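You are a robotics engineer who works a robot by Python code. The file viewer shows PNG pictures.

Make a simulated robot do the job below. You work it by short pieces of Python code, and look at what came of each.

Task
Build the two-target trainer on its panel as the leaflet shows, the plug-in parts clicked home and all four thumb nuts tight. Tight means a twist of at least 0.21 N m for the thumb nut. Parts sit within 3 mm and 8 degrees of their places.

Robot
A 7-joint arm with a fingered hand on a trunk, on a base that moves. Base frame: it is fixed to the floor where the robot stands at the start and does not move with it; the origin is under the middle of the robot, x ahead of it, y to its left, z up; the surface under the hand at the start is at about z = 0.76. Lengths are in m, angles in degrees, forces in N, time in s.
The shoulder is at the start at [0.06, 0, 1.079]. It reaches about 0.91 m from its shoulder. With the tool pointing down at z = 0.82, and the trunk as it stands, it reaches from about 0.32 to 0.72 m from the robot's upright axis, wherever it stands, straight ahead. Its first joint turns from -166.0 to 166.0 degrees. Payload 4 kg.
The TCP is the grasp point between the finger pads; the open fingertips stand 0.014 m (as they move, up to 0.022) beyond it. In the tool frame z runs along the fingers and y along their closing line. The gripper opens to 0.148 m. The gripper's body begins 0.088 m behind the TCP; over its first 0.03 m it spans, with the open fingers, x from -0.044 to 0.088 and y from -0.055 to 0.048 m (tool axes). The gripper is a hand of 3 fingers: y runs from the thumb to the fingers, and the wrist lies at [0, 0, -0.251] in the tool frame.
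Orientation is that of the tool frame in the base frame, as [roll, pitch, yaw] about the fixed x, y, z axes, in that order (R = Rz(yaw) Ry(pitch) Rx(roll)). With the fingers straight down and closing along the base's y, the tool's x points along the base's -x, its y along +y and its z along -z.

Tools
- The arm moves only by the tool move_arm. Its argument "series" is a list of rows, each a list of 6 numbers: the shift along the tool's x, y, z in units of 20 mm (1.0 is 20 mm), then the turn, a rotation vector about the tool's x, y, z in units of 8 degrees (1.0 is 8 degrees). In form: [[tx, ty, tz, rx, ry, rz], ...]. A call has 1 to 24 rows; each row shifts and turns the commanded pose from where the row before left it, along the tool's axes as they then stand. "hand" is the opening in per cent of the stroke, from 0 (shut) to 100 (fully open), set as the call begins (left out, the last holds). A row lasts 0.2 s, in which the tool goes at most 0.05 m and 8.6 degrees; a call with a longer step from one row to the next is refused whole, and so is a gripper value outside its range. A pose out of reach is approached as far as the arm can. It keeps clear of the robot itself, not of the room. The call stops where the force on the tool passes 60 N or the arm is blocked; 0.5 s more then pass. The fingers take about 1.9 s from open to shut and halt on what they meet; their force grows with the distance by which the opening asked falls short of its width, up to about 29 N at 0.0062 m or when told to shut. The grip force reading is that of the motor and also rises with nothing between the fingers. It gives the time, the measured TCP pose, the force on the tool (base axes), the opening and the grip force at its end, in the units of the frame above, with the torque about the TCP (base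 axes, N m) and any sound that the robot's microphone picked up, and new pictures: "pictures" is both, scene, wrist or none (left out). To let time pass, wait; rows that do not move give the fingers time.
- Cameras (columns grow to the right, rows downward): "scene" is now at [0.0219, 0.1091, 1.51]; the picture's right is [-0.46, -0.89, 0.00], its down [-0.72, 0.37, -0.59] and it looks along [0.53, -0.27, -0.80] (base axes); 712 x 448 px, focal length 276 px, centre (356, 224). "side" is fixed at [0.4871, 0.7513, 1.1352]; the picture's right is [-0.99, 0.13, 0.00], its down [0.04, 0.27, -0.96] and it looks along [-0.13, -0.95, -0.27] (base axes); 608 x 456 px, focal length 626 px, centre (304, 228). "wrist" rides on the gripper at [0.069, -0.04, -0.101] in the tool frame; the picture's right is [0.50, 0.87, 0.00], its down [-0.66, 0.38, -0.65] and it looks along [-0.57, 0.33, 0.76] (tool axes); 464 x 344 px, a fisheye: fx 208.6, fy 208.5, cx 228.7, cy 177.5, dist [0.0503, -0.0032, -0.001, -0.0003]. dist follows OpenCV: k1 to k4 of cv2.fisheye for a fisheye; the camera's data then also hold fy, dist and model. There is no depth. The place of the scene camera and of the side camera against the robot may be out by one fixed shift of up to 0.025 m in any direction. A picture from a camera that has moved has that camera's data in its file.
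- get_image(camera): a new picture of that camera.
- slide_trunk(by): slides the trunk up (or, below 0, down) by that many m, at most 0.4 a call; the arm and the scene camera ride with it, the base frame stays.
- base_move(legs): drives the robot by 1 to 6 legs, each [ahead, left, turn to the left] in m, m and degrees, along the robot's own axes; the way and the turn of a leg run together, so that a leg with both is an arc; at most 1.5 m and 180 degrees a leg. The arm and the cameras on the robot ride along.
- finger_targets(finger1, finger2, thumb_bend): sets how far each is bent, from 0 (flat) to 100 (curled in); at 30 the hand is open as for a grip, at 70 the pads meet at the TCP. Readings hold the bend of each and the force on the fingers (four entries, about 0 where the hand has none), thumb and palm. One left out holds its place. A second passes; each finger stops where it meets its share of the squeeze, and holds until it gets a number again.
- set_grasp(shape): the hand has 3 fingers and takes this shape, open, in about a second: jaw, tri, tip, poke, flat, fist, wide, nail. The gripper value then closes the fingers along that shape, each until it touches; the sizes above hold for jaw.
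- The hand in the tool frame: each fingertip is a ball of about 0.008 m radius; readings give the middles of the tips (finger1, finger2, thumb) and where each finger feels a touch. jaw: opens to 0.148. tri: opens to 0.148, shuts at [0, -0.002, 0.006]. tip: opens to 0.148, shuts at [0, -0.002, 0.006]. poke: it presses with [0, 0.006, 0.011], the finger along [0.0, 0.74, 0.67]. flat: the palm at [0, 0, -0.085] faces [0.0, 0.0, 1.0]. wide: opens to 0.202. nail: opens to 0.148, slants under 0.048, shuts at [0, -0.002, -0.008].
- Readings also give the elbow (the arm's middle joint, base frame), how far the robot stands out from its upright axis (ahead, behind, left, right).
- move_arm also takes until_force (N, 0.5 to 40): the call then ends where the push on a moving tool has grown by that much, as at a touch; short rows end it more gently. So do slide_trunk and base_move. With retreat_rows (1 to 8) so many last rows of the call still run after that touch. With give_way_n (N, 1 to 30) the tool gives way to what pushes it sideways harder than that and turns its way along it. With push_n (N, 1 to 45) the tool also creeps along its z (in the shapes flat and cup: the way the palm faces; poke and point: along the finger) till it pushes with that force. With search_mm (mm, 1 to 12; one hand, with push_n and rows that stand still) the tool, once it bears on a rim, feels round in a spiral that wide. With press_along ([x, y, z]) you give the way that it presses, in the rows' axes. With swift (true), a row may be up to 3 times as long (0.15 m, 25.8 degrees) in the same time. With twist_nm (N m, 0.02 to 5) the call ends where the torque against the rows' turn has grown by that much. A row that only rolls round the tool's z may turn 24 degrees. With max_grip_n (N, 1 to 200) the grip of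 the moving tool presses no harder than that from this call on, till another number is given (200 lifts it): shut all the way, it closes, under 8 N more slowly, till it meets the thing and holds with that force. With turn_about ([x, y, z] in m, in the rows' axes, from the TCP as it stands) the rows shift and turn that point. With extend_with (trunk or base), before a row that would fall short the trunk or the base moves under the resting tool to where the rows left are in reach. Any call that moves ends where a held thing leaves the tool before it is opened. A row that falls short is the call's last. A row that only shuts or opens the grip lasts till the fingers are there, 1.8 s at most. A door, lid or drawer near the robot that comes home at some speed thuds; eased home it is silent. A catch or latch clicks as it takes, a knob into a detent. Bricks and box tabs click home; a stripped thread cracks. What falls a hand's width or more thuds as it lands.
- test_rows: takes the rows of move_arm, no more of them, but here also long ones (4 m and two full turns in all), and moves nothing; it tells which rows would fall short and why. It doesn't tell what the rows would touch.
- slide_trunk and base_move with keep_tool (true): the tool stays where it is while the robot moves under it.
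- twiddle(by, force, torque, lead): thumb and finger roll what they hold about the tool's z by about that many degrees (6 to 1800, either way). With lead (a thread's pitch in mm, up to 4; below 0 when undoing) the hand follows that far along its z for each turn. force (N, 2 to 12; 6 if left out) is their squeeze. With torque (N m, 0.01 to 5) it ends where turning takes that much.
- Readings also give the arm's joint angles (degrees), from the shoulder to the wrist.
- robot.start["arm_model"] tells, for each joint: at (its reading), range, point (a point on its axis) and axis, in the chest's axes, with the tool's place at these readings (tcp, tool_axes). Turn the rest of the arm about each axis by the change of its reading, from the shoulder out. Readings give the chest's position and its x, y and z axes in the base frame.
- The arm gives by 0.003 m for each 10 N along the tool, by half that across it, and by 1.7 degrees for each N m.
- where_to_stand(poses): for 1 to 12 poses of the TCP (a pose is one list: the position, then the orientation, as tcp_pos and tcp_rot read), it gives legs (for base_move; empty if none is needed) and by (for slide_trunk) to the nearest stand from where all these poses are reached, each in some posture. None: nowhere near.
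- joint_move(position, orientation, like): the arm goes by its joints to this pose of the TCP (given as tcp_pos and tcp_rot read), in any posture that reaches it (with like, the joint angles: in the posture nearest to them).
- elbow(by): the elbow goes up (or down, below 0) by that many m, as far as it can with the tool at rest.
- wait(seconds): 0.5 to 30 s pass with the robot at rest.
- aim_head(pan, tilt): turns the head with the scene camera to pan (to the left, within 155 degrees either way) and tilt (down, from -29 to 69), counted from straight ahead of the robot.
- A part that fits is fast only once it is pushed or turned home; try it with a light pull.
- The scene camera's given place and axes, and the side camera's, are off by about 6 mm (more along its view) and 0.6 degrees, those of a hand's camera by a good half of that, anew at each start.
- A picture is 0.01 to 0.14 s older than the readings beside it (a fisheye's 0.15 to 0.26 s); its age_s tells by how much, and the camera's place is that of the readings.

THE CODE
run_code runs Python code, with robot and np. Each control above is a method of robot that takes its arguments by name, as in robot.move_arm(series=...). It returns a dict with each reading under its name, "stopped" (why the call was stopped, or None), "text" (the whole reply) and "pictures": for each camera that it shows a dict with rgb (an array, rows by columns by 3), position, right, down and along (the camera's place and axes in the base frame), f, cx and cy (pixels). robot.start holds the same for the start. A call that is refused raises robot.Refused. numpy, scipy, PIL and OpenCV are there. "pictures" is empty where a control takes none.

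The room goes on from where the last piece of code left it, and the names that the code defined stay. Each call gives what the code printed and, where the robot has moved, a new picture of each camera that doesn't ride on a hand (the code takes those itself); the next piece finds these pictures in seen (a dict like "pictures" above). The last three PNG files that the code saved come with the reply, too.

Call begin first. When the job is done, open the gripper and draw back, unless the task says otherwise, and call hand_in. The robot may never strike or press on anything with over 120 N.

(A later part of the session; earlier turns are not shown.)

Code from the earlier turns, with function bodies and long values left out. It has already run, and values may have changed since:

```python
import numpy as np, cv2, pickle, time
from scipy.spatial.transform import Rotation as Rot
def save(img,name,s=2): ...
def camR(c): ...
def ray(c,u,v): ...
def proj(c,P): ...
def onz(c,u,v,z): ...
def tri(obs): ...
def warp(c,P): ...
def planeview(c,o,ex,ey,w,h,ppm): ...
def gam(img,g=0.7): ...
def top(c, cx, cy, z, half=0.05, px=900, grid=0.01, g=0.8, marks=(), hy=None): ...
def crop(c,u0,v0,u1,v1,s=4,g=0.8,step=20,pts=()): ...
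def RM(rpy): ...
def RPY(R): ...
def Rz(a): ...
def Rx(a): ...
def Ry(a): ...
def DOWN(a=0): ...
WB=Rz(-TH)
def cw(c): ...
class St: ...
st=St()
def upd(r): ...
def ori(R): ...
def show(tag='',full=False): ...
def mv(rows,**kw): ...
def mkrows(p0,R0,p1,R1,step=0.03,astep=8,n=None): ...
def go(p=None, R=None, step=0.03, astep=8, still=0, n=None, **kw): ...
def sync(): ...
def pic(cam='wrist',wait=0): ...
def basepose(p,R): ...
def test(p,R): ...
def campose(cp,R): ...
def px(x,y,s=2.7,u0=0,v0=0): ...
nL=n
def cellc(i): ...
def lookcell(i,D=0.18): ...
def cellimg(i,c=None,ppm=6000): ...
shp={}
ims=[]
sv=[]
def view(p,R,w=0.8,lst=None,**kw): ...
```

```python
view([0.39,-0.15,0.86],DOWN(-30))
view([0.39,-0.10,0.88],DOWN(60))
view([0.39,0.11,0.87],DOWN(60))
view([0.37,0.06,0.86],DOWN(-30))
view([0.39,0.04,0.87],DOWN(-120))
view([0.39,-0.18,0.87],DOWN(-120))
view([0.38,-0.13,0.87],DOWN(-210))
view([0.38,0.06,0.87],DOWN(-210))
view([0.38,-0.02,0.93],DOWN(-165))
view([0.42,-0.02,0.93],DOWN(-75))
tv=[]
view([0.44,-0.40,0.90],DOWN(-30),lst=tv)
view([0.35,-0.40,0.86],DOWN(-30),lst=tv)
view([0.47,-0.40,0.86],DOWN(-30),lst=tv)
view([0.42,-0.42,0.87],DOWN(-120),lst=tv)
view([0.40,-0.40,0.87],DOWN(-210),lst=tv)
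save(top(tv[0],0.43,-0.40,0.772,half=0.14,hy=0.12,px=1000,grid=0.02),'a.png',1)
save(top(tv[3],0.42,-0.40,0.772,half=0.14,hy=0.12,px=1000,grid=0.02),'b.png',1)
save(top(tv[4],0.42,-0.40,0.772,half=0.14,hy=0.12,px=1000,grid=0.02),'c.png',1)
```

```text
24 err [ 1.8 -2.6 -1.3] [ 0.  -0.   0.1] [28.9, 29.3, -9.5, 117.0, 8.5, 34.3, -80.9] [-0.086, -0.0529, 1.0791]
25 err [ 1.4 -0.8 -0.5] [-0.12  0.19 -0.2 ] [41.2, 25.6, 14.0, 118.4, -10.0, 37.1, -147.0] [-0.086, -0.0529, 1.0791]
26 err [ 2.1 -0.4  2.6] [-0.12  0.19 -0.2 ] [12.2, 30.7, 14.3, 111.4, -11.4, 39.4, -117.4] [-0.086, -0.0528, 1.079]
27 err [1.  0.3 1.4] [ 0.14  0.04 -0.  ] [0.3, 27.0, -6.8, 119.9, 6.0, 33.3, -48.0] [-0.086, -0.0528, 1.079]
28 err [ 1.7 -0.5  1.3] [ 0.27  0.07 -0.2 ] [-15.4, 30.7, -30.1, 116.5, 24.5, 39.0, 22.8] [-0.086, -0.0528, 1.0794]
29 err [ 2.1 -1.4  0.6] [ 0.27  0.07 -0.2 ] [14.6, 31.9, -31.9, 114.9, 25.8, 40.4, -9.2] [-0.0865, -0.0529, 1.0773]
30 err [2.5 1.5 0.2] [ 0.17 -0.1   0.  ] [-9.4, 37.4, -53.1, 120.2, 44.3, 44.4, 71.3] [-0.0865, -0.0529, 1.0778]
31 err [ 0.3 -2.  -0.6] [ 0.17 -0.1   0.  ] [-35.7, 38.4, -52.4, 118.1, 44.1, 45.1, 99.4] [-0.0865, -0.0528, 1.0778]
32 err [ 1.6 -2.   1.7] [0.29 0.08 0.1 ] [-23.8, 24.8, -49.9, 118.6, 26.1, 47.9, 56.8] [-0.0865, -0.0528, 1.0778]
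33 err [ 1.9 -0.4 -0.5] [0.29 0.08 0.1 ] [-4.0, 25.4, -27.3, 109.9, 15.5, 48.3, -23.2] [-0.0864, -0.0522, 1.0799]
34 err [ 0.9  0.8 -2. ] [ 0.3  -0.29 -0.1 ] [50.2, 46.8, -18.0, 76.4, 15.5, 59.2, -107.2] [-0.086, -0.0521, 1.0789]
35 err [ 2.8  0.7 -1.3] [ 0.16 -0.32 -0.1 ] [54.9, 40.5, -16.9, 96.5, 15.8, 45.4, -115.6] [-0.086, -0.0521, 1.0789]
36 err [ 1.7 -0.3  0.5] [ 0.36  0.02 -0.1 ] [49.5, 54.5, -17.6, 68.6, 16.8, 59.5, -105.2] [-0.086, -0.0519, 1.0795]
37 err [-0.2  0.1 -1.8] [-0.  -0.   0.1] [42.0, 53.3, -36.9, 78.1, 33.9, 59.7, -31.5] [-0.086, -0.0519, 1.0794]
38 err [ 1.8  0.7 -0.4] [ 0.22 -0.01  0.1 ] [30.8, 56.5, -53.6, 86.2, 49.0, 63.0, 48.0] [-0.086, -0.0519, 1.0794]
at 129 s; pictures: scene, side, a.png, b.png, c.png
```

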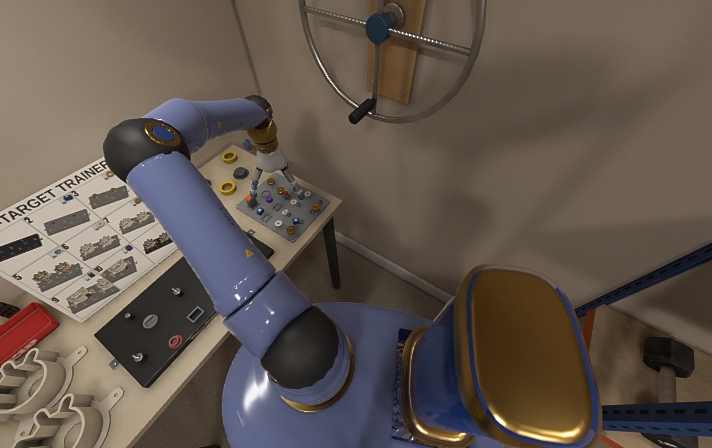

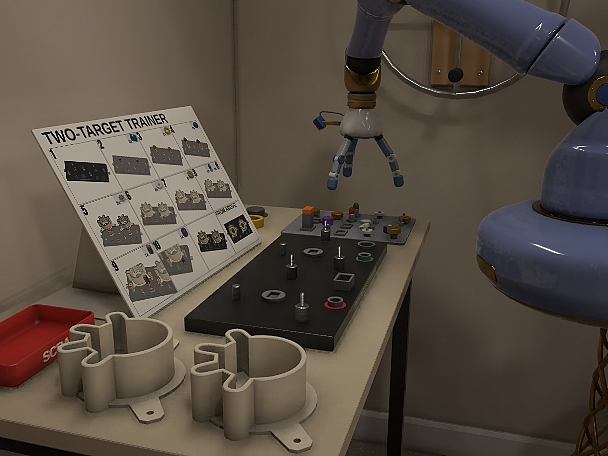

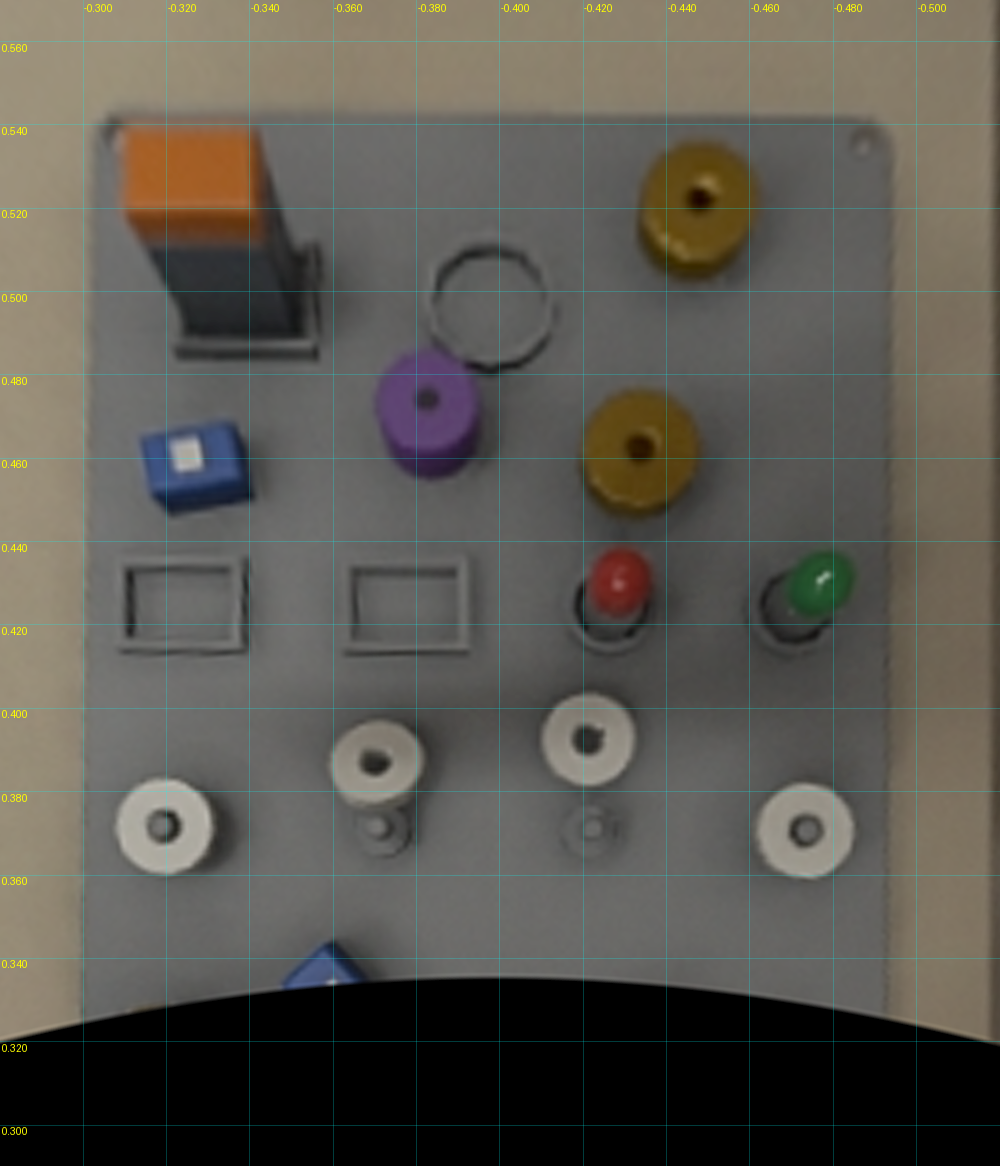

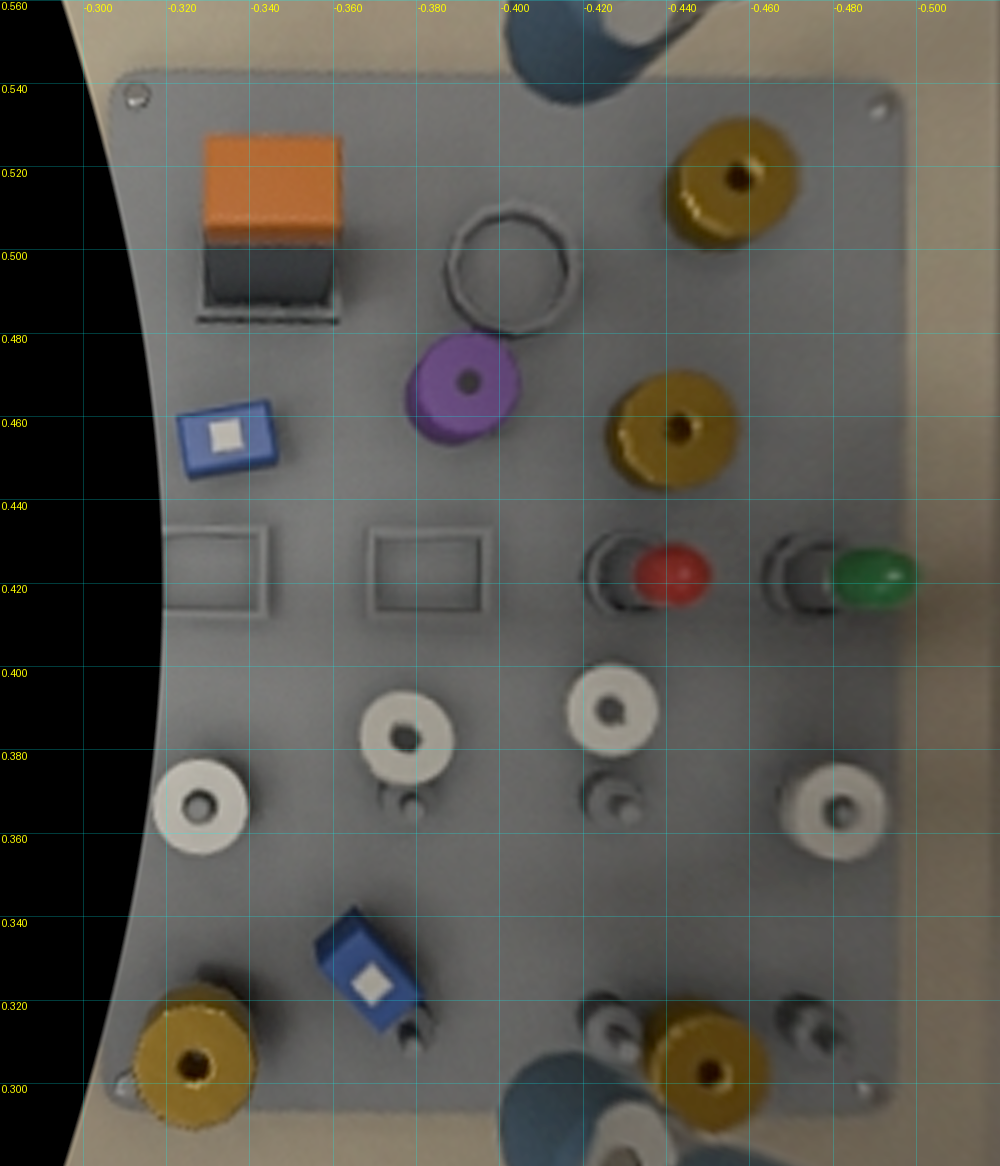

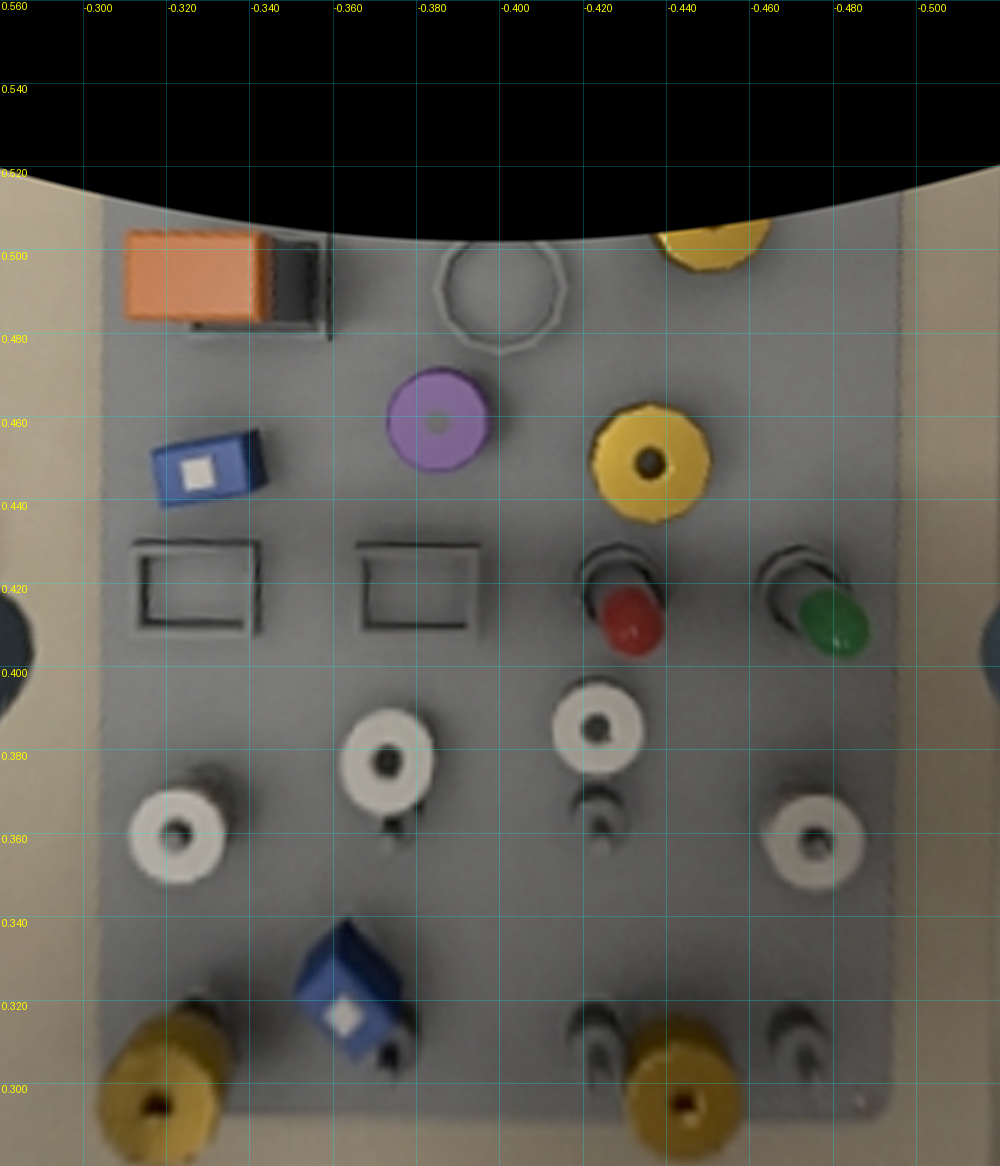

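```python
lib3=r'''
from scipy.optimize import least_squares
from scipy.ndimage import map_coordinates, gaussian_filter1d
CH={'L':lambda a:a.mean(-1),'R':lambda a:a[...,0]-a[...,1],'G':lambda a:a[...,1]-a[...,0],'Y':lambda a:(a[...,0]+a[...,1])/2-a[...,2],'B':lambda a:a[...,2]-a[...,0],'P':lambda a:a[...,2]-a[...,1]}
def samp(c,P,ch):
    uv=proj(c,P); img=CH[ch](c['rgb'].astype(float))
    v=map_coordinates(img,[uv[...,1],uv[...,0]],order=3,mode='nearest')
    h,w=img.shape
    ok=(uv[...,0]>1)&(uv[...,0]<w-2)&(uv[...,1]>1)&(uv[...,1]<h-2)
    return v,ok
def circfit(c,x,y,z,r,ch='L',pol=1,srch=0.006,band=0.0015,fixr=False,thr=4,angs=None):
    # pol=1: inside brighter than outside
    A=np.radians(np.arange(0,360,5.)) if angs is None else np.radians(angs); U=np.stack([np.cos(A),np.sin(A),0*A],-1)
    if srch:
        g=np.arange(-srch,srch+1e-9,0.0005); X,Y=np.meshgrid(g,g); C=np.stack([x+X,y+Y,z+0*X],-1)
        a,ok=samp(c,C[...,None,:]+U*(r-0.0009),ch); b,ok2=samp(c,C[...,None,:]+U*(r+0.0009),ch)
        d=pol*(a-b)*(ok&ok2); sc=(np.sign(d)*np.sqrt(np.abs(d))).sum(-1); i=np.unravel_index(sc.argmax(),sc.shape); x,y=C[i][:2]
    for it in range(2):
        rs=r+np.arange(-band-0.0006,band+0.0006,0.0001)
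        P=np.array([x,y,z])+U[:,None,:]*rs[None,:,None]
        v,ok=samp(c,P,ch); gr=-pol*gaussian_filter1d(v,3,axis=1,order=1)*10
        gr=gr[:,6:-6]; k=gr.argmax(1); s=gr.max(1); good=ok.all(1)&(s>thr)&(k>0)&(k<gr.shape[1]-1)
        if good.sum()<0.25*len(A): return None
        E=np.array([x,y])+U[good,:2]*rs[6:-6][k[good]][:,None]
        f=lambda q:np.linalg.norm(E-q[:2],axis=1)-(r if fixr else q[2])
        q=least_squares(f,[x,y,r],loss='cauchy',f_scale=0.0002).x; res=f(q); x,y=q[:2]
        if not fixr: r=q[2]
    return dict(P=np.array([x,y,z]),r=r,inl=(np.abs(res)<0.0004).sum()/len(A),uv=proj(c,[x,y,z]))
CAL=np.zeros(6)
def cal(c,q=None):
    q=CAL if q is None else q
    d=dict(c); raw=c.get('raw') or {k:c[k] for k in ('position','right','down','along')}; d['raw']=raw
    Rc=np.array([raw['right'],raw['down'],raw['along']]).T
    d['position']=raw['position']+c['R']@q[:3]
    Rn=c['R']@Rot.from_rotvec(q[3:6]).as_matrix()@c['R'].T@Rc
    d['right'],d['down'],d['along']=Rn.T
    return d
'''
open('lib3.py','w').write(lib3); exec(lib3)
feat={'dL':([0.432,0.088,0.783],0.0175,'L',1),'dR':([0.432,-0.126,0.783],0.0175,'L',1),'red':([0.339,0.086,0.780],0.0155,'R',1),'grn':([0.338,-0.128,0.780],0.0155,'G',1),
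'w1':([0.366,-0.324,0.776],0.0112,'L',1),'w3':([0.389,-0.424,0.768],0.011,'L',1),'w4':([0.365,-0.475,0.776],0.0112,'L',1),'n2':([0.455,-0.436,0.777],0.0032,'Y',-1),'bz':([0.466,-0.385,0.782],0.0028,'P',-1)}
obs=[]
for c in sv+tv:
    s=''
    for k,(P,r,ch,pol) in feat.items():
        if np.linalg.norm(np.array(P)[:2]-c['position'][:2])>0.24: continue
        f=circfit(c,*P,r,ch,pol,srch=0.007)
        if f and f['inl']>0.6: obs.append((c,k,f['uv'])); s+=' %s(%.1f,%.1f r%.1f %.2f)'%(k,f['P'][0]*1e3,f['P'][1]*1e3,f['r']*1e3,f['inl'])
    print(c['id'],s)
for c in sv[:6]: print(c['R'].T@(c['position']-c['p']), c['R'].T@c['along'])
```

```text
20  dL(433.3,90.5 r17.2 0.96) dR(431.7,-125.7 r17.2 0.94) red(340.6,87.9 r15.9 0.81) grn(339.5,-127.4 r15.7 0.71)
21  dL(433.4,89.0 r17.3 0.96) dR(431.5,-127.9 r17.5 0.99)
22  dL(433.2,90.8 r17.4 0.74) dR(431.1,-126.0 r17.3 0.71) red(340.5,88.1 r15.7 0.74) grn(338.6,-127.7 r15.7 0.67)
23  dR(433.6,-125.2 r17.3 0.93) w1(371.3,-321.6 r11.1 1.00)
24  dR(433.5,-126.4 r17.5 0.90) grn(339.5,-128.9 r15.7 0.97) w1(370.2,-323.2 r11.1 0.99)
25  dR(427.9,-123.3 r17.2 0.99) grn(335.1,-126.2 r15.8 0.76)
26  dL(426.3,92.9 r17.4 1.00) red(333.4,90.0 r15.8 0.86)
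27  dL(434.1,89.0 r17.3 0.93) red(340.9,86.6 r15.7 0.99) grn(338.9,-127.5 r15.5 0.64)
28  dL(430.2,82.5 r17.2 0.96) red(337.2,80.6 r15.8 0.97)
29  dR(429.0,-132.7 r17.1 0.99) grn(336.6,-134.3 r15.6 0.96) w1(366.4,-324.7 r11.1 0.88)
30  dL(423.6,87.3 r17.4 0.96) grn(330.6,-131.7 r15.6 0.71) w1(360.4,-325.3 r11.1 0.97)
31  red(329.9,85.5 r15.8 0.69)
32  dR(424.3,-133.7 r17.5 0.89) red(333.8,81.0 r15.9 0.81)
33  dL(433.2,86.4 r17.1 0.99) dR(431.1,-129.9 r17.4 0.71)
34  w1(371.4,-320.9 r11.1 1.00) w3(393.1,-421.6 r11.1 1.00) w4(370.4,-472.1 r11.1 0.99) n2(460.0,-432.8 r2.8 1.00) bz(469.2,-383.3 r2.5 1.00)
35  w1(371.8,-321.3 r11.2 1.00) w3(393.1,-421.9 r11.2 1.00) w4(370.5,-472.3 r11.1 0.90) n2(460.0,-432.4 r2.3 0.71) bz(467.7,-383.5 r2.5 0.76)
36  w1(371.2,-320.8 r11.2 0.71) w3(392.7,-421.5 r11.1 1.00) w4(369.8,-471.9 r11.1 0.65) n2(459.7,-432.9 r3.0 0.93) bz(469.0,-383.5 r2.6 1.00)
37  w1(367.4,-328.3 r11.1 0.82) w3(388.8,-428.7 r11.1 1.00) w4(366.1,-478.8 r11.1 0.74) n2(456.1,-440.7 r2.6 0.85) bz(465.8,-389.9 r2.6 1.00)
38  w1(361.7,-324.1 r11.0 1.00) w3(383.0,-424.0 r11.0 0.97) w4(360.4,-474.4 r11.0 0.92) n2(449.5,-435.1 r3.4 1.00) bz(459.8,-385.7 r2.7 1.00)
[ 0.0701 -0.0393 -0.0987] [-0.5667  0.3272  0.7562]
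[ 0.0697 -0.0379 -0.1011] [-0.5669  0.3245  0.7571]
[ 0.0707 -0.0395 -0.1002] [-0.5653  0.327   0.7573]
[ 0.0699 -0.0385 -0.1017] [-0.5654  0.3285  0.7566]
[ 0.0704 -0.0404 -0.1006] [-0.5657  0.3291  0.7561]
[ 0.0679 -0.0402 -0.1011] [-0.5677  0.3275  0.7553]
at 129 s; pictures: none, as the robot has not moved
```

```python
Rc_t=np.mean([c['R'].T@camR(c) for c in st.pics if c['cam']=='wrist'],0); u,s_,vt=np.linalg.svd(Rc_t); Rc_t=u@vt
pc_t=np.mean([c['R'].T@(c['position']-c['p']) for c in st.pics if c['cam']=='wrist'],0)
print(Rc_t,pc_t,np.std([c['R'].T@(c['position']-c['p']) for c in st.pics if c['cam']=='wrist'],0))
def toolof(c):
    raw=c.get('raw') or c
    R=np.array([raw['right'],raw['down'],raw['along']]).T@Rc_t.T; u,s_,vt=np.linalg.svd(R); R=u@vt
    return raw['position']-R@pc_t,R
def cal(c,q=None,src='cam'):
    q=CAL if q is None else q
    d=dict(c); d['raw']=c.get('raw') or {k:c[k] for k in ('position','right','down','along')}
    p,R=toolof(d) if src=='cam' else (c['p'],c['R'])
    d['tp'],d['tR']=p,R
    d['position']=p+R@(pc_t+q[:3])
    d['right'],d['down'],d['along']=(R@Rot.from_rotvec(q[3:6]).as_matrix()@Rc_t).T
    return d
keys=list(feat)
def ba(obs,src):
    def f(x):
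        return np.concatenate([proj(cal(c,x[:6],src),x[6+3*keys.index(k):9+3*keys.index(k)])-uv for c,k,uv in obs]+[x[:3]/0.003*0.2,x[3:6]/0.006*0.2])
    x0=np.concatenate([np.zeros(6)]+[feat[k][0] for k in keys])
    s=least_squares(f,x0,x_scale=0.001,loss='soft_l1',f_scale=0.4); res=f(s.x)[:-6].reshape(-1,2)
    print(src,'rms',np.sqrt((res**2).mean()),'cal mm',s.x[:3]*1e3,'deg',np.degrees(s.x[3:6]))
    return s.x,res
x,res=ba(obs,'tcp')
x,res=ba(obs,'cam')
for i,k in enumerate(keys): print(k,x[6+3*i:9+3*i]*1e3)
for c in sv+tv: print(c['id'],[(k,list(np.round(r_,1))) for (cc,k,uv),r_ in zip(obs,res.tolist()) if cc is c].__repr__().replace('np.float64',''))
```

```text
[[ 0.5005 -0.655  -0.5661]
 [ 0.8658  0.3788  0.327 ]
 [ 0.0003 -0.6538  0.7567]] [ 0.0693 -0.0398 -0.1006] [0.0012 0.0009 0.0008]
tcp rms 0.4558411230303424 cal mm [ 4.5423 -3.455  -1.029 ] deg [ 0.0179 -0.5095 -0.1684]
cam rms 0.42799845100561706 cal mm [ 4.2337 -3.1891 -2.3121] deg [ 0.1474 -0.2728 -0.2147]
dL [427.7315  87.8716 787.4867]
dR [ 427.4395 -127.4582  787.03  ]
red [335.6664  85.2015 783.8829]
grn [ 334.9145 -130.2796  781.3797]
w1 [ 366.2702 -323.0739  779.2308]
w3 [ 388.0779 -422.9756  771.6682]
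w4 [ 365.644  -473.1564  779.661 ]
n2 [ 454.5587 -433.6711  781.2568]
bz [ 464.3859 -384.5253  784.0759]
20 [('dL', [(-0.2), (0.0)]), ('dR', [(-0.5), (0.1)]), ('red', [(-0.1), (-0.2)]), ('grn', [(-0.2), (-0.3)])]
21 [('dL', [(0.0), (-0.3)]), ('dR', [(0.6), (-0.1)])]
22 [('dL', [(-0.4), (0.5)]), ('dR', [(-0.4), (0.9)]), ('red', [(-0.2), (0.1)]), ('grn', [(-0.1), (0.8)])]
23 [('dR', [(-0.7), (-0.7)]), ('w1', [(-0.2), (-0.8)])]
24 [('dR', [(0.1), (-0.1)]), ('grn', [(-0.2), (0.2)]), ('w1', [(1.0), (-0.0)])]
25 [('dR', [(1.6), (0.7)]), ('grn', [(1.2), (0.7)])]
26 [('dL', [(-0.5), (0.2)]), ('red', [(-0.5), (0.6)])]
27 [('dL', [(0.1), (0.0)]), ('red', [(0.1), (0.0)]), ('grn', [(0.2), (-0.5)])]
28 [('dL', [(-0.7), (-0.2)]), ('red', [(-0.5), (0.2)])]
29 [('dR', [(0.2), (-0.1)]), ('grn', [(0.1), (0.2)]), ('w1', [(0.5), (1.4)])]
30 [('dL', [(-0.2), (0.1)]), ('grn', [(-0.4), (-0.3)]), ('w1', [(0.1), (0.3)])]
31 [('red', [(1.0), (-0.3)])]
32 [('dR', [(0.0), (-0.5)]), ('red', [(-0.3), (0.0)])]
33 [('dL', [(-0.2), (0.0)]), ('dR', [(0.1), (0.3)])]
34 [('w1', [(-0.1), (-0.2)]), ('w3', [(0.1), (-0.3)]), ('w4', [(0.2), (-0.3)]), ('n2', [(0.1), (-0.2)]), ('bz', [(-0.0), (-0.2)])]
35 [('w1', [(-0.2), (0.0)]), ('w3', [(-0.0), (0.1)]), ('w4', [(0.0), (0.0)]), ('n2', [(-0.5), (0.3)]), ('bz', [(-0.3), (0.4)])]
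36 [('w1', [(-0.1), (-0.0)]), ('w3', [(-0.1), (0.0)]), ('w4', [(-0.1), (0.2)]), ('n2', [(0.1), (0.1)]), ('bz', [(0.1), (0.1)])]
37 [('w1', [(0.2), (-0.9)]), ('w3', [(0.3), (-0.7)]), ('w4', [(0.3), (-0.4)]), ('n2', [(0.1), (-1.0)]), ('bz', [(-0.0), (-0.6)])]
38 [('w1', [(-0.0), (0.0)]), ('w3', [(0.3), (0.3)]), ('w4', [(0.3), (0.4)]), ('n2', [(0.4), (0.1)]), ('bz', [(0.3), (0.0)])]
at 129 s; pictures: none, as the robot has not moved
```

```python
CAL=x[:6].copy()
FP={k:x[6+3*i:9+3*i].copy() for i,k in enumerate(keys)}
_pic=pic
def pic(cam='wrist',wait=0):
    c=_pic(cam,wait); c['cp']=st.cp.copy(); c['cR']=st.cR.copy(); c['q']=st.r['joint angles']; c['chest']=st.r['chest position']
    if cam=='wrist': c.update(cal(c))
    return c
def shiftvis(c,ks):
    d=[]
    for k in ks:
        f=circfit(c,*FP[k],feat[k][1],feat[k][2],feat[k][3],srch=0.003)
        if f and f['inl']>0.6: d.append(FP[k]-f['P'])
    return np.mean(d,0)
go([0.40,-0.40,0.85],DOWN(-30))
p0=np.array([0.40,-0.40,0.85])
for d in [(0,0,0),(0,0,0),(1,0,0),(2,0,0),(3,0,0),(2,0,0),(1,0,0),(0,0,0),(0,1,0),(0,2,0),(0,3,0),(0,2,0),(0,1,0),(0,0,0),(0,0,-5),(0,0,0)]:
    go(p0+np.array(d)/1000); c=pic(wait=0.5)
    v=c['tp']+shiftvis(c,['w1','w3','w4','bz'])
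    print(d,'tcp',np.round((c['p']-p0)*1e3,1),'cam',np.round((c['tp']-p0)*1e3,1),'vis',np.round((v-p0)*1e3,1)[:2], np.round(np.degrees(Rot.from_matrix(c['tR']@st.cR.T).as_rotvec()),2))
```

```text
(0, 0, 0) tcp [ 2.  -0.4  1.5] cam [ 0.8 -0.3  1.2] vis [1.6 0.6] [ 0.24 -0.06 42.94]
(0, 0, 0) tcp [ 2.1 -0.4  1.5] cam [ 0.8 -0.3  1.2] vis [1.6 0.6] [ 0.24 -0.06 42.95]
(1, 0, 0) tcp [2.2 1.6 2.8] cam [3.3 0.8 2.2] vis [2.3 1.2] [ 0.19 -0.17 42.95]
(2, 0, 0) tcp [2.4 1.7 3.2] cam [1.6 1.4 1.5] vis [2.8 1.7] [ 0.11 -0.11 43.44]
(3, 0, 0) tcp [2.4 1.7 3.2] cam [1.6 1.4 1.6] vis [2.8 1.7] [ 0.08 -0.1  43.44]
(2, 0, 0) tcp [0.1 0.5 3.3] cam [2.2 0.9 3.1] vis [1.6 0.3] [ 0.23 -0.1  42.97]
(1, 0, 0) tcp [3.7 1.6 3.1] cam [2.1 3.2 1.3] vis [2.4 2.1] [ 0.27 -0.13 42.98]
(0, 0, 0) tcp [1.6 1.1 3.9] cam [1.2 1.7 2.9] vis [1.5 1.3] [ 0.19 -0.06 42.91]
(0, 1, 0) tcp [2.2 1.5 2.2] cam [-0.3  2.3  3.5] vis [0.8 1.8] [ 0.24 -0.01 42.93]
(0, 2, 0) tcp [1.5 4.7 5. ] cam [-0.6  5.   3.9] vis [-0.3  3.7] [ 0.19 -0.13 42.88]
(0, 3, 0) tcp [1.5 4.7 5. ] cam [-0.6  5.   3.8] vis [-0.2  3.7] [ 0.19 -0.12 42.88]
(0, 2, 0) tcp [-0.6  2.7  3.7] cam [-0.6  3.2  2.5] vis [0.1 3.2] [ 0.2  -0.11 43.01]
(0, 1, 0) tcp [0.6 1.7 3.8] cam [0.8 2.6 3.7] vis [0.7 2.2] [ 0.24 -0.07 42.92]
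(0, 0, 0) tcp [1.9 1.1 5.5] cam [0.7 1.  4.5] vis [1.2 1.6] [ 0.08 -0.09 42.96]
(0, 0, -5) tcp [ 1.6  1.1 -0.9] cam [ 0.3  1.1 -1.3] vis [0.8 1. ] [ 0.28 -0.11 43.02]
(0, 0, 0) tcp [-0.1  0.6  2.7] cam [0.4 0.2 2.5] vis [0.8 0. ] [ 0.24 -0.14 42.9 ]
at 151 s; pictures: scene, side
```

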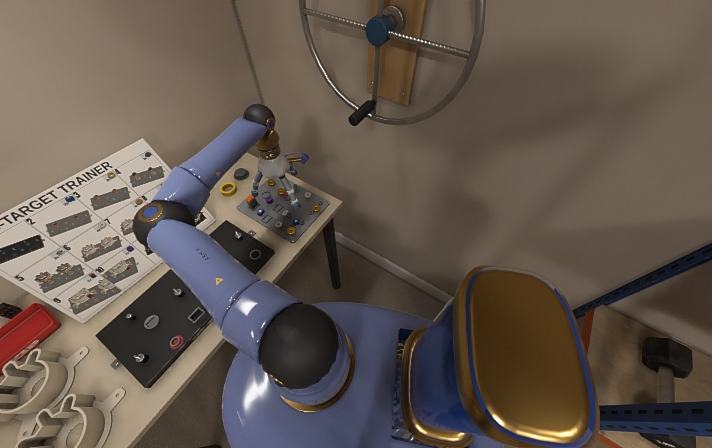

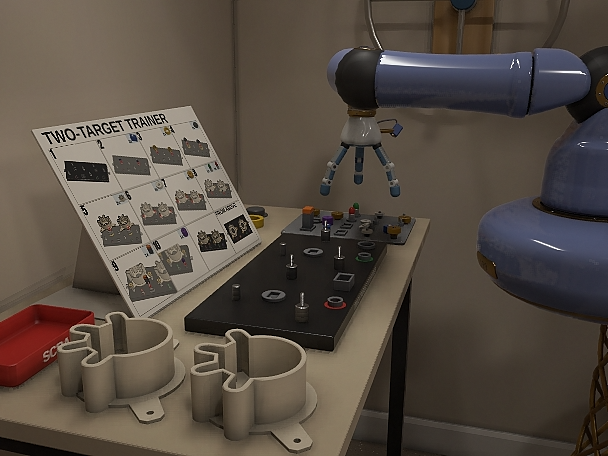

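```python
print(st.r['text'])
sync()
r=go(st.p+[0,0,0.06]); print(r['text'])
sync()
y0=np.degrees(np.arctan2(-st.R[1,0],-st.R[0,0])); print(y0)
for a in [y0+80,y0+160,y0+240]:
    go(None,DOWN(a)); show(full=True); print(WB@np.array(st.r['elbow']))
```

```text
t: 151.1
tcp_pos: [0.2075, -0.5257, 0.8527]
tcp_rot: [179.8, 0.1, 169.5]
force: [-0.5, 0.7, 0.6]
mean force: [0.15, -0.12, 0.19]
torque: [0.02, -0.01, -0.02]
width: 0.1478
gripper_force: 0.1
shape: tri
bend: [30.0, 30.0, 30.0]
finger forces: [0.0, 0.0, 0.1, 0.0, 0.0, 0.0]
fingertips: [[0.0708, 0.0414, 0.0058], [-0.0719, 0.0407, 0.0064], [0.0002, -0.082, 0.0058]]
joint angles: [21.3, 89.2, -92.3, 86.8, 89.4, 92.5, 172.4]
elbow: [0.2747, -0.2098, 1.0913]
trunk travel left (down, up): [-0.519, 0.071]
robot x, y, heading: [-0.0895, -0.0526, -0.2]
stands out: [0.423, 0.34, 0.31, 0.566]
chest position: [-0.0868, -0.0521, 1.0841]
chest axes: [[1.0, -0.0014, -0.0001], [0.0014, 1.0, 0.0001], [0.0001, -0.0001, 1.0]]
head pan, tilt: [-80.1, 55.0]
t: 152.6
tcp_pos: [0.2078, -0.5275, 0.9109]
tcp_rot: [179.8, 0.0, 170.0]
force: [0.6, 0.0, 0.6]
torque: [0.01, -0.01, 0.02]
width: 0.1478
gripper_force: 0.0
shape: tri
bend: [30.0, 30.0, 30.0]
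finger forces: [0.0, 0.0, 0.1, 0.0, 0.0, 0.1]
fingertips: [[0.0708, 0.0414, 0.0058], [-0.0719, 0.0407, 0.0064], [0.0002, -0.082, 0.0058]]
joint angles: [22.2, 86.4, -98.9, 84.8, 87.2, 99.3, 172.5]
elbow: [0.2709, -0.2126, 1.1086]
joints allow a turn about the tool's z of: [0.0, -360.0]
trunk travel left (down, up): [-0.519, 0.071]
robot x, y, heading: [-0.0895, -0.0526, -0.2]
stands out: [0.42, 0.34, 0.31, 0.567]
chest position: [-0.087, -0.0524, 1.081]
chest axes: [[1.0, -0.0014, -0.0001], [0.0014, 1.0, 0.0], [0.0001, 0.0, 1.0]]
head pan, tilt: [-80.1, 55.0]
13.500000000000005
 t 155.9 p [ 0.4006 -0.3987  0.914 ] yaw 93.1 z [ 0.003  0.    -1.   ] F [ 0.3 -0.4 -0.5] T [0.03 0.01 0.01] w 0.1478 g 0.1 stop: None {"joints allow a turn about the tool's z of": [80.0, -270.0]}
   tips [[0.0708, 0.0414, 0.0058], [-0.0719, 0.0407, 0.0064], [0.0002, -0.082, 0.0058]] ff [0.0, 0.0, 0.0, 0.0, 0.0, 0.0] bend [30.0, 30.0, 30.0] q [21.2, 82.6, -94.3, 85.8, 83.1, 94.8, 92.8] chest [-0.087, -0.0529, 1.0855]
[ 0.3285 -0.0795  1.1306]
 t 158.4 p [ 0.4014 -0.3976  0.9122] yaw 173.1 z [ 0.     0.003 -1.   ] F [-0.3 -0.1 -0.8] T [0.04 0.03 0.02] w 0.1478 g 0.1 stop: None {"joints allow a turn about the tool's z of": [160.0, -190.0]}
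   tips [[0.0708, 0.0414, 0.0058], [-0.0719, 0.0407, 0.0064], [0.0002, -0.082, 0.0058]] ff [0.0, 0.1, 0.0, 0.0, 0.0, 0.0] bend [30.0, 30.0, 30.0] q [21.0, 79.3, -90.6, 85.6, 79.4, 91.5, 13.6] chest [-0.0872, -0.0525, 1.0858]
[ 0.3299 -0.0829  1.1481]
 t 161.0 p [ 0.4019 -0.3981  0.914 ] yaw -106.9 z [ 0.003  0.003 -1.   ] F [-0.6  0.4  0.4] T [-0.03  0.01 -0.02] w 0.1478 g 0.1 stop: None {"joints allow a turn about the tool's z of": [240.0, -110.0]}
   tips [[0.0708, 0.0414, 0.0058], [-0.0719, 0.0407, 0.0064], [0.0002, -0.082, 0.0058]] ff [0.0, 0.0, 0.0, 0.0, 0.0, 0.1] bend [30.0, 30.0, 30.0] q [21.3, 75.1, -86.3, 85.4, 74.9, 87.8, -65.7] chest [-0.0864, -0.0533, 1.0826]
[ 0.3223 -0.0831  1.1692]
at 161 s; pictures: scene, side
```

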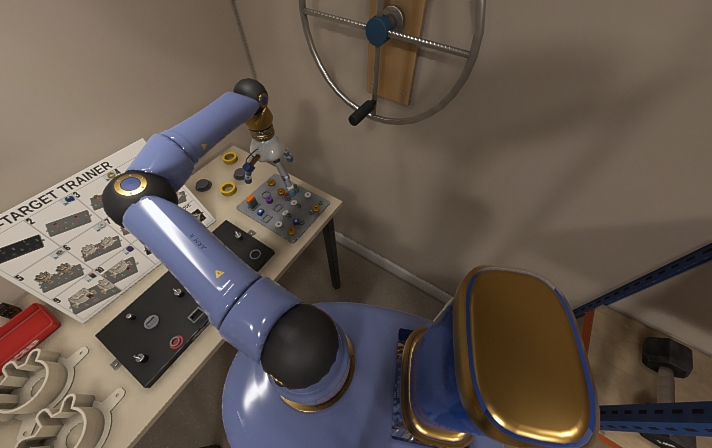

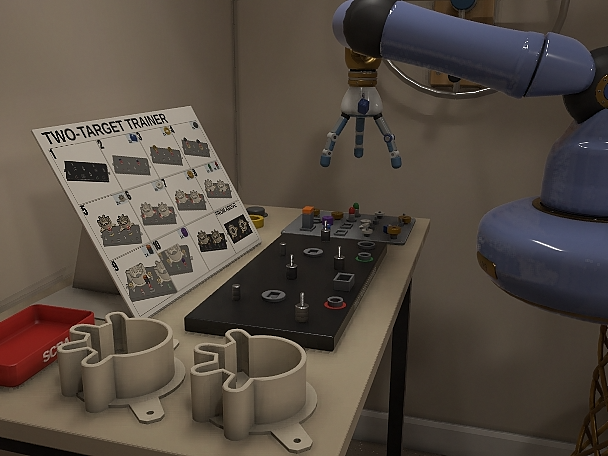

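```python
lib4=r'''
def yawof(R):
    # yaw of the tool about the vertical, tilt taken out; in (-275,85]
    z=R[:,2]; ax=np.cross(z,[0,0,-1.]); s=np.linalg.norm(ax)
    T=Rot.from_rotvec(ax/max(s,1e-12)*np.arctan2(s,-z[2])).as_matrix()
    Q=T@R; y=np.degrees(np.arctan2(-Q[1,0],-Q[0,0]))
    if y>85: y-=360
    return y,T.T
def path(p0,R0,p1,R1,step,astep,n=None):
    y0,T0=yawof(R0); y1,T1=yawof(R1)
    t0=Rot.from_matrix(T0).as_rotvec(); t1=Rot.from_matrix(T1).as_rotvec()
    ang=abs(y1-y0)+np.degrees(np.linalg.norm(t1-t0))
    if n is None: n=int(max(1,np.ceil(np.linalg.norm(p1-p0)/step-1e-6),np.ceil(ang/astep-1e-6)))
    rows=[]; R=R0
    for i in range(1,n+1):
        s=i/n; Rn=Rot.from_rotvec(t0+(t1-t0)*s).as_matrix()@DOWN(y0+(y1-y0)*s)
        rows.append(list(R.T@((p1-p0)/n)/0.02)+list(np.degrees(Rot.from_matrix(R.T@Rn).as_rotvec())/8)); R=Rn
    return rows
class Halt(Exception): pass
def go(p=None,R=None,step=0.03,astep=8,still=0,n=None,ok=False,tol=0.008,**kw):
    p1=st.cp.copy() if p is None else np.array(p,float); R1=st.cR.copy() if R is None else R
    rows=path(st.cp,st.cR,p1,R1,step,astep,n)+[[0]*6]*still
    for i in range(0,len(rows),24):
        r=mv(rows[i:i+24],**kw)
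        if r['stopped']:
            sync()
            if not ok: print(r['text']); raise Halt('stopped')
            return r
    st.cp,st.cR=p1,R1
    if kw.get('push_n') or kw.get('give_way_n'): sync(); return r
    ea=np.degrees(np.linalg.norm(Rot.from_matrix(st.R@R1.T).as_rotvec()))
    if np.linalg.norm(st.p-p1)>tol or ea>2.5:
        print('OFF',st.p-p1,ea); print(r['text']); sync()
        if not ok: raise Halt('off target')
    return r
def ori(R):
    y,T=yawof(R); return 'yaw %.1f z %s'%(y,np.round(R[:,2],3))
'''
open('lib4.py','w').write(lib4); exec(lib4)
upd(robot.elbow(by=0.2)); show(full=True); print(st.r['elbow']); sync()
go([0.40,-0.40,0.85],DOWN(-30)); show(full=True)
for d in [(0,0,0),(1,0,0),(2,0,0),(3,0,0),(2,0,0),(1,0,0),(0,0,0),(0,1,0),(0,2,0),(0,3,0),(0,2,0),(0,1,0),(0,0,0),(0,0,-5),(0,0,0)]:
    go(p0+np.array(d)/1000); c=pic(wait=0.5)
    v=c['tp']+shiftvis(c,['w1','w3','w4','bz'])
    print(d,'tcp',np.round((c['p']-p0)*1e3,1),'cam',np.round((c['tp']-p0)*1e3,1),'vis',np.round((v-p0)*1e3,1)[:2], np.round(np.degrees(Rot.from_matrix(c['tR']@st.cR.T).as_rotvec()),2),c['q'],c['chest'])
```

```text
t 162.8 p [ 0.4022 -0.3976  0.9135] yaw -107.0 z [ 0.002  0.001 -1.   ] F [ 0.5 -0.6 -0.2] T [ 0.05 -0.04  0.04] w 0.1478 g 0.0 stop: None {'out of reach, approached as far as the arm can': 'row 1'}
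   tips [[0.0708, 0.0414, 0.0058], [-0.0719, 0.0407, 0.0064], [0.0002, -0.082, 0.0058]] ff [0.0, 0.1, 0.0, 0.0, 0.0, 0.0] bend [30.0, 30.0, 30.0] q [46.0, 42.4, -26.4, 85.5, 21.1, 57.1, -37.6] chest [-0.0862, -0.0522, 1.084]
[0.1366, -0.2422, 1.3102]
 t 165.2 p [ 0.3996 -0.4006  0.8488] yaw -29.7 z [-0. -0. -1.] F [ 0.2 -0.1  0.3] T [-0.01  0.03  0.  ] w 0.1478 g 0.1 stop: None {"joints allow a turn about the tool's z of": [310.0, -110.0]}
   tips [[0.0708, 0.0414, 0.0058], [-0.0719, 0.0407, 0.0064], [0.0002, -0.082, 0.0058]] ff [0.1, 0.0, 0.0, 0.1, 0.0, 0.0] bend [30.0, 30.0, 30.0] q [59.5, 46.1, -6.4, 87.0, 6.1, 47.3, -104.9] chest [-0.0866, -0.0522, 1.084]
(0, 0, 0) tcp [-0.7 -0.8 -1.2] cam [-0.9 -2.5 -2.2] vis [-0.8 -2.2] [-0.08 -0.01  0.07] [59.5, 46.0, -6.4, 87.0, 6.2, 47.2, -104.8] [-0.0865, -0.0523, 1.084]
(1, 0, 0) tcp [ 0.7 -1.5 -0.6] cam [ 0.4 -1.2 -0.7] vis [ 0.4 -2.5] [-0.07  0.04  0.03] [59.4, 46.1, -6.4, 86.7, 6.1, 47.5, -104.7] [-0.0865, -0.0523, 1.084]
(2, 0, 0) tcp [ 1.9 -1.5 -0.6] cam [ 1.9 -0.6 -0.9] vis [ 1.2 -2.1] [-0.02  0.01  0.06] [59.3, 46.2, -6.4, 86.6, 6.1, 47.5, -104.6] [-0.0865, -0.0523, 1.084]
(3, 0, 0) tcp [ 1.8 -0.7  0.5] cam [ 2.9 -1.5 -0.1] vis [ 1.9 -1.9] [-0.02  0.05  0.02] [59.3, 46.1, -6.4, 86.5, 6.1, 47.7, -104.5] [-0.0865, -0.0523, 1.084]
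(2, 0, 0) tcp [ 1.8 -0.7  0.5] cam [ 2.9 -1.5 -0.1] vis [ 1.9 -1.9] [-0.02  0.04  0.02] [59.3, 46.1, -6.4, 86.5, 6.1, 47.7, -104.5] [-0.0865, -0.0523, 1.084]
(1, 0, 0) tcp [ 0.5 -1.9  1.1] cam [ 0.2 -0.8 -1. ] vis [ 0.9 -2.4] [-0.03 -0.02  0.1 ] [59.4, 46.0, -6.4, 86.7, 6.1, 47.6, -104.6] [-0.0865, -0.0523, 1.084]
(0, 0, 0) tcp [-0.8 -2.  -0.4] cam [-0.5 -1.5 -1.4] vis [-0.3 -2. ] [-0.14 -0.02  0.07] [59.5, 45.9, -6.4, 87.0, 6.1, 47.4, -104.7] [-0.0865, -0.0523, 1.084]
(0, 1, 0) tcp [-0.9 -1.1  0.9] cam [-0.5  0.7  0.9] vis [-0.5 -0.7] [-0.08  0.11  0.11] [59.3, 45.7, -6.4, 87.2, 6.1, 47.4, -104.6] [-0.0865, -0.0523, 1.084]
(0, 2, 0) tcp [-0.3 -0.3  1.7] cam [-0.8  1.9  0.4] vis [-1.1  0. ] [-0.05 -0.    0.11] [59.3, 45.6, -6.4, 87.4, 6.1, 47.2, -104.6] [-0.0865, -0.0523, 1.084]
(0, 3, 0) tcp [-0.9  0.5  0.3] cam [-1.2  0.5  0.9] vis [-1.8  0.7] [-0.03  0.02  0.03] [59.3, 45.5, -6.4, 87.7, 6.1, 47.1, -104.5] [-0.0865, -0.0523, 1.084]
(0, 2, 0) tcp [-0.2  0.2 -0.4] cam [-1.4  0.4  1.3] vis [-1.6  0. ] [-0.13  0.05 -0.02] [59.3, 45.7, -6.4, 87.4, 6.1, 47.2, -104.6] [-0.0865, -0.0523, 1.084]
(0, 1, 0) tcp [-1.6 -0.4 -0.2] cam [-2.3 -0.4 -0.4] vis [-1.7 -0.6] [-0.09  0.07  0.1 ] [59.4, 45.7, -6.3, 87.5, 6.1, 47.1, -104.7] [-0.0865, -0.0523, 1.084]
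(0, 0, 0) tcp [-2.9  0.4 -0.8] cam [-3.2 -0.4 -1.2] vis [-2.3 -1.3] [-0.08 -0.02  0.12] [59.5, 45.7, -6.3, 87.5, 6.1, 47.1, -104.8] [-0.0865, -0.0523, 1.084]
(0, 0, -5) tcp [-1.2 -1.1 -5. ] cam [-0.6 -0.6 -5.5] vis [-1.2 -1.3] [-0.08  0.05 -0.  ] [59.5, 46.4, -6.3, 87.3, 6.1, 46.7, -104.7] [-0.0865, -0.0523, 1.084]
(0, 0, 0) tcp [-0.5 -1.4  1.4] cam [-1.9 -1.1 -0.4] vis [-0.8 -1.5] [-0.08 -0.02 -0.01] [59.5, 45.8, -6.3, 87.2, 6.0, 47.3, -104.6] [-0.0865, -0.0523, 1.084]
at 180 s; pictures: scene, side
```

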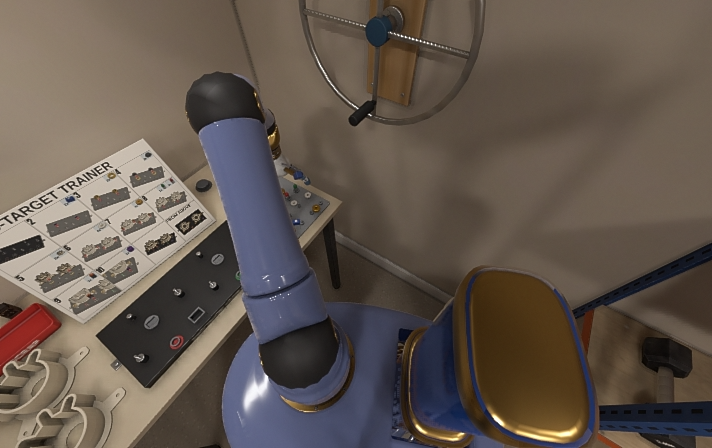

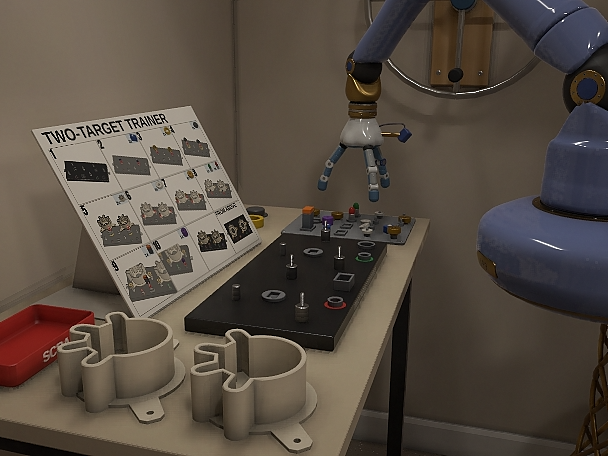

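```python
def safe_view(target,R,zmin=0.83,lst=None,back=0.0):
    # put the camera so that the target is 15 deg above the picture's centre, lowest fingertip at zmin
    tips=np.array(st.r['fingertips']); low=(tips@R.T)[:,2].min()-0.008
    z=zmin-low
    Rc=R@Rc_t; d=Rc@np.array([0,-np.sin(np.radians(18)),np.cos(np.radians(18))])
    off=R@(pc_t+CAL[:3]); cz=z+off[2]; t=(target[2]-cz)/d[2]
    cp=np.array(target)-t*d; p=cp-off
    return view(p,R,lst=lst)
tv2=[]
go([0.40,-0.40,0.88])
safe_view([0.40,-0.38,0.775],Ry(-30)@DOWN(-30),lst=tv2)
safe_view([0.34,-0.38,0.775],Ry(-25)@DOWN(-30),lst=tv2)
safe_view([0.40,-0.40,0.775],Ry(18)@DOWN(-30),lst=tv2)
safe_view([0.36,-0.40,0.775],Rx(-30)@DOWN(-120),lst=tv2)
safe_view([0.45,-0.38,0.775],Rx(-30)@DOWN(-120),lst=tv2)
safe_view([0.41,-0.41,0.775],Rx(20)@DOWN(-120),lst=tv2)
go([0.40,-0.40,0.90],DOWN(-30))
safe_view([0.34,-0.40,0.775],Rx(25)@DOWN(50),lst=tv2)
safe_view([0.44,-0.38,0.775],Rx(25)@DOWN(50),lst=tv2)
go([0.40,-0.30,0.90],DOWN(-30))
def sheet(cs,cols=2,s=1.5,box=(80,0,380,200)):
    ims=[crop(c,*box,s,step=0) for c in cs]
    while len(ims)%cols: ims.append(ims[0]*0)
    return np.vstack([np.hstack(ims[i:i+cols]) for i in range(0,len(ims),cols)])
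save(sheet(tv2[:4],2,2.6),'a.png',1); save(sheet(tv2[4:],2,2.6),'b.png',1)
```

```text
70 err [-0.8  0.5  1. ] [-0.15 -0.07  0.15] [105.1, 36.4, 31.8, 120.4, 32.5, 12.8, -148.9] [-0.0862, -0.0527, 1.0841]
71 err [ 0.3 -0.8  1.1] [-0.11  0.04 -0.15] [103.8, 32.3, 26.2, 123.1, 29.2, 15.9, -146.8] [-0.0862, -0.0527, 1.0841]
72 err [-1.4 -1.1  2.5] [-0.09 -0.2  -0.15] [51.8, 59.7, -11.5, 57.9, -0.3, 77.4, -95.2] [-0.0861, -0.0527, 1.0841]
73 err [-1.3 -1.1  0.8] [ 0.   -0.11  0.23] [7.9, 44.5, -49.2, 119.3, 14.9, 16.4, -4.7] [-0.0861, -0.0526, 1.0839]
74 err [-3.   0.9  0.3] [-0.08 -0.05  0.13] [5.8, 52.7, -48.9, 102.0, 16.0, 29.4, 2.1] [-0.0861, -0.0526, 1.0839]
75 err [-1.4 -0.6  0.3] [-0.35 -0.14  0.17] [63.5, 63.8, -20.6, 51.7, 30.6, 84.2, -30.3] [-0.0861, -0.0527, 1.0839]
76 err [-2.5 -1.7 -2.1] [-0.27  0.14  0.07] [104.9, 71.3, 58.0, 64.7, -36.0, 84.3, -172.3] [-0.0863, -0.0517, 1.0861]
77 err [-4.  -2.1  0.5] [-0.27  0.14  0.07] [86.9, 77.8, 57.4, 40.4, -35.6, 92.6, -171.3] [-0.0869, -0.0541, 1.0803]
at 209 s; pictures: scene, side, a.png, b.png
```

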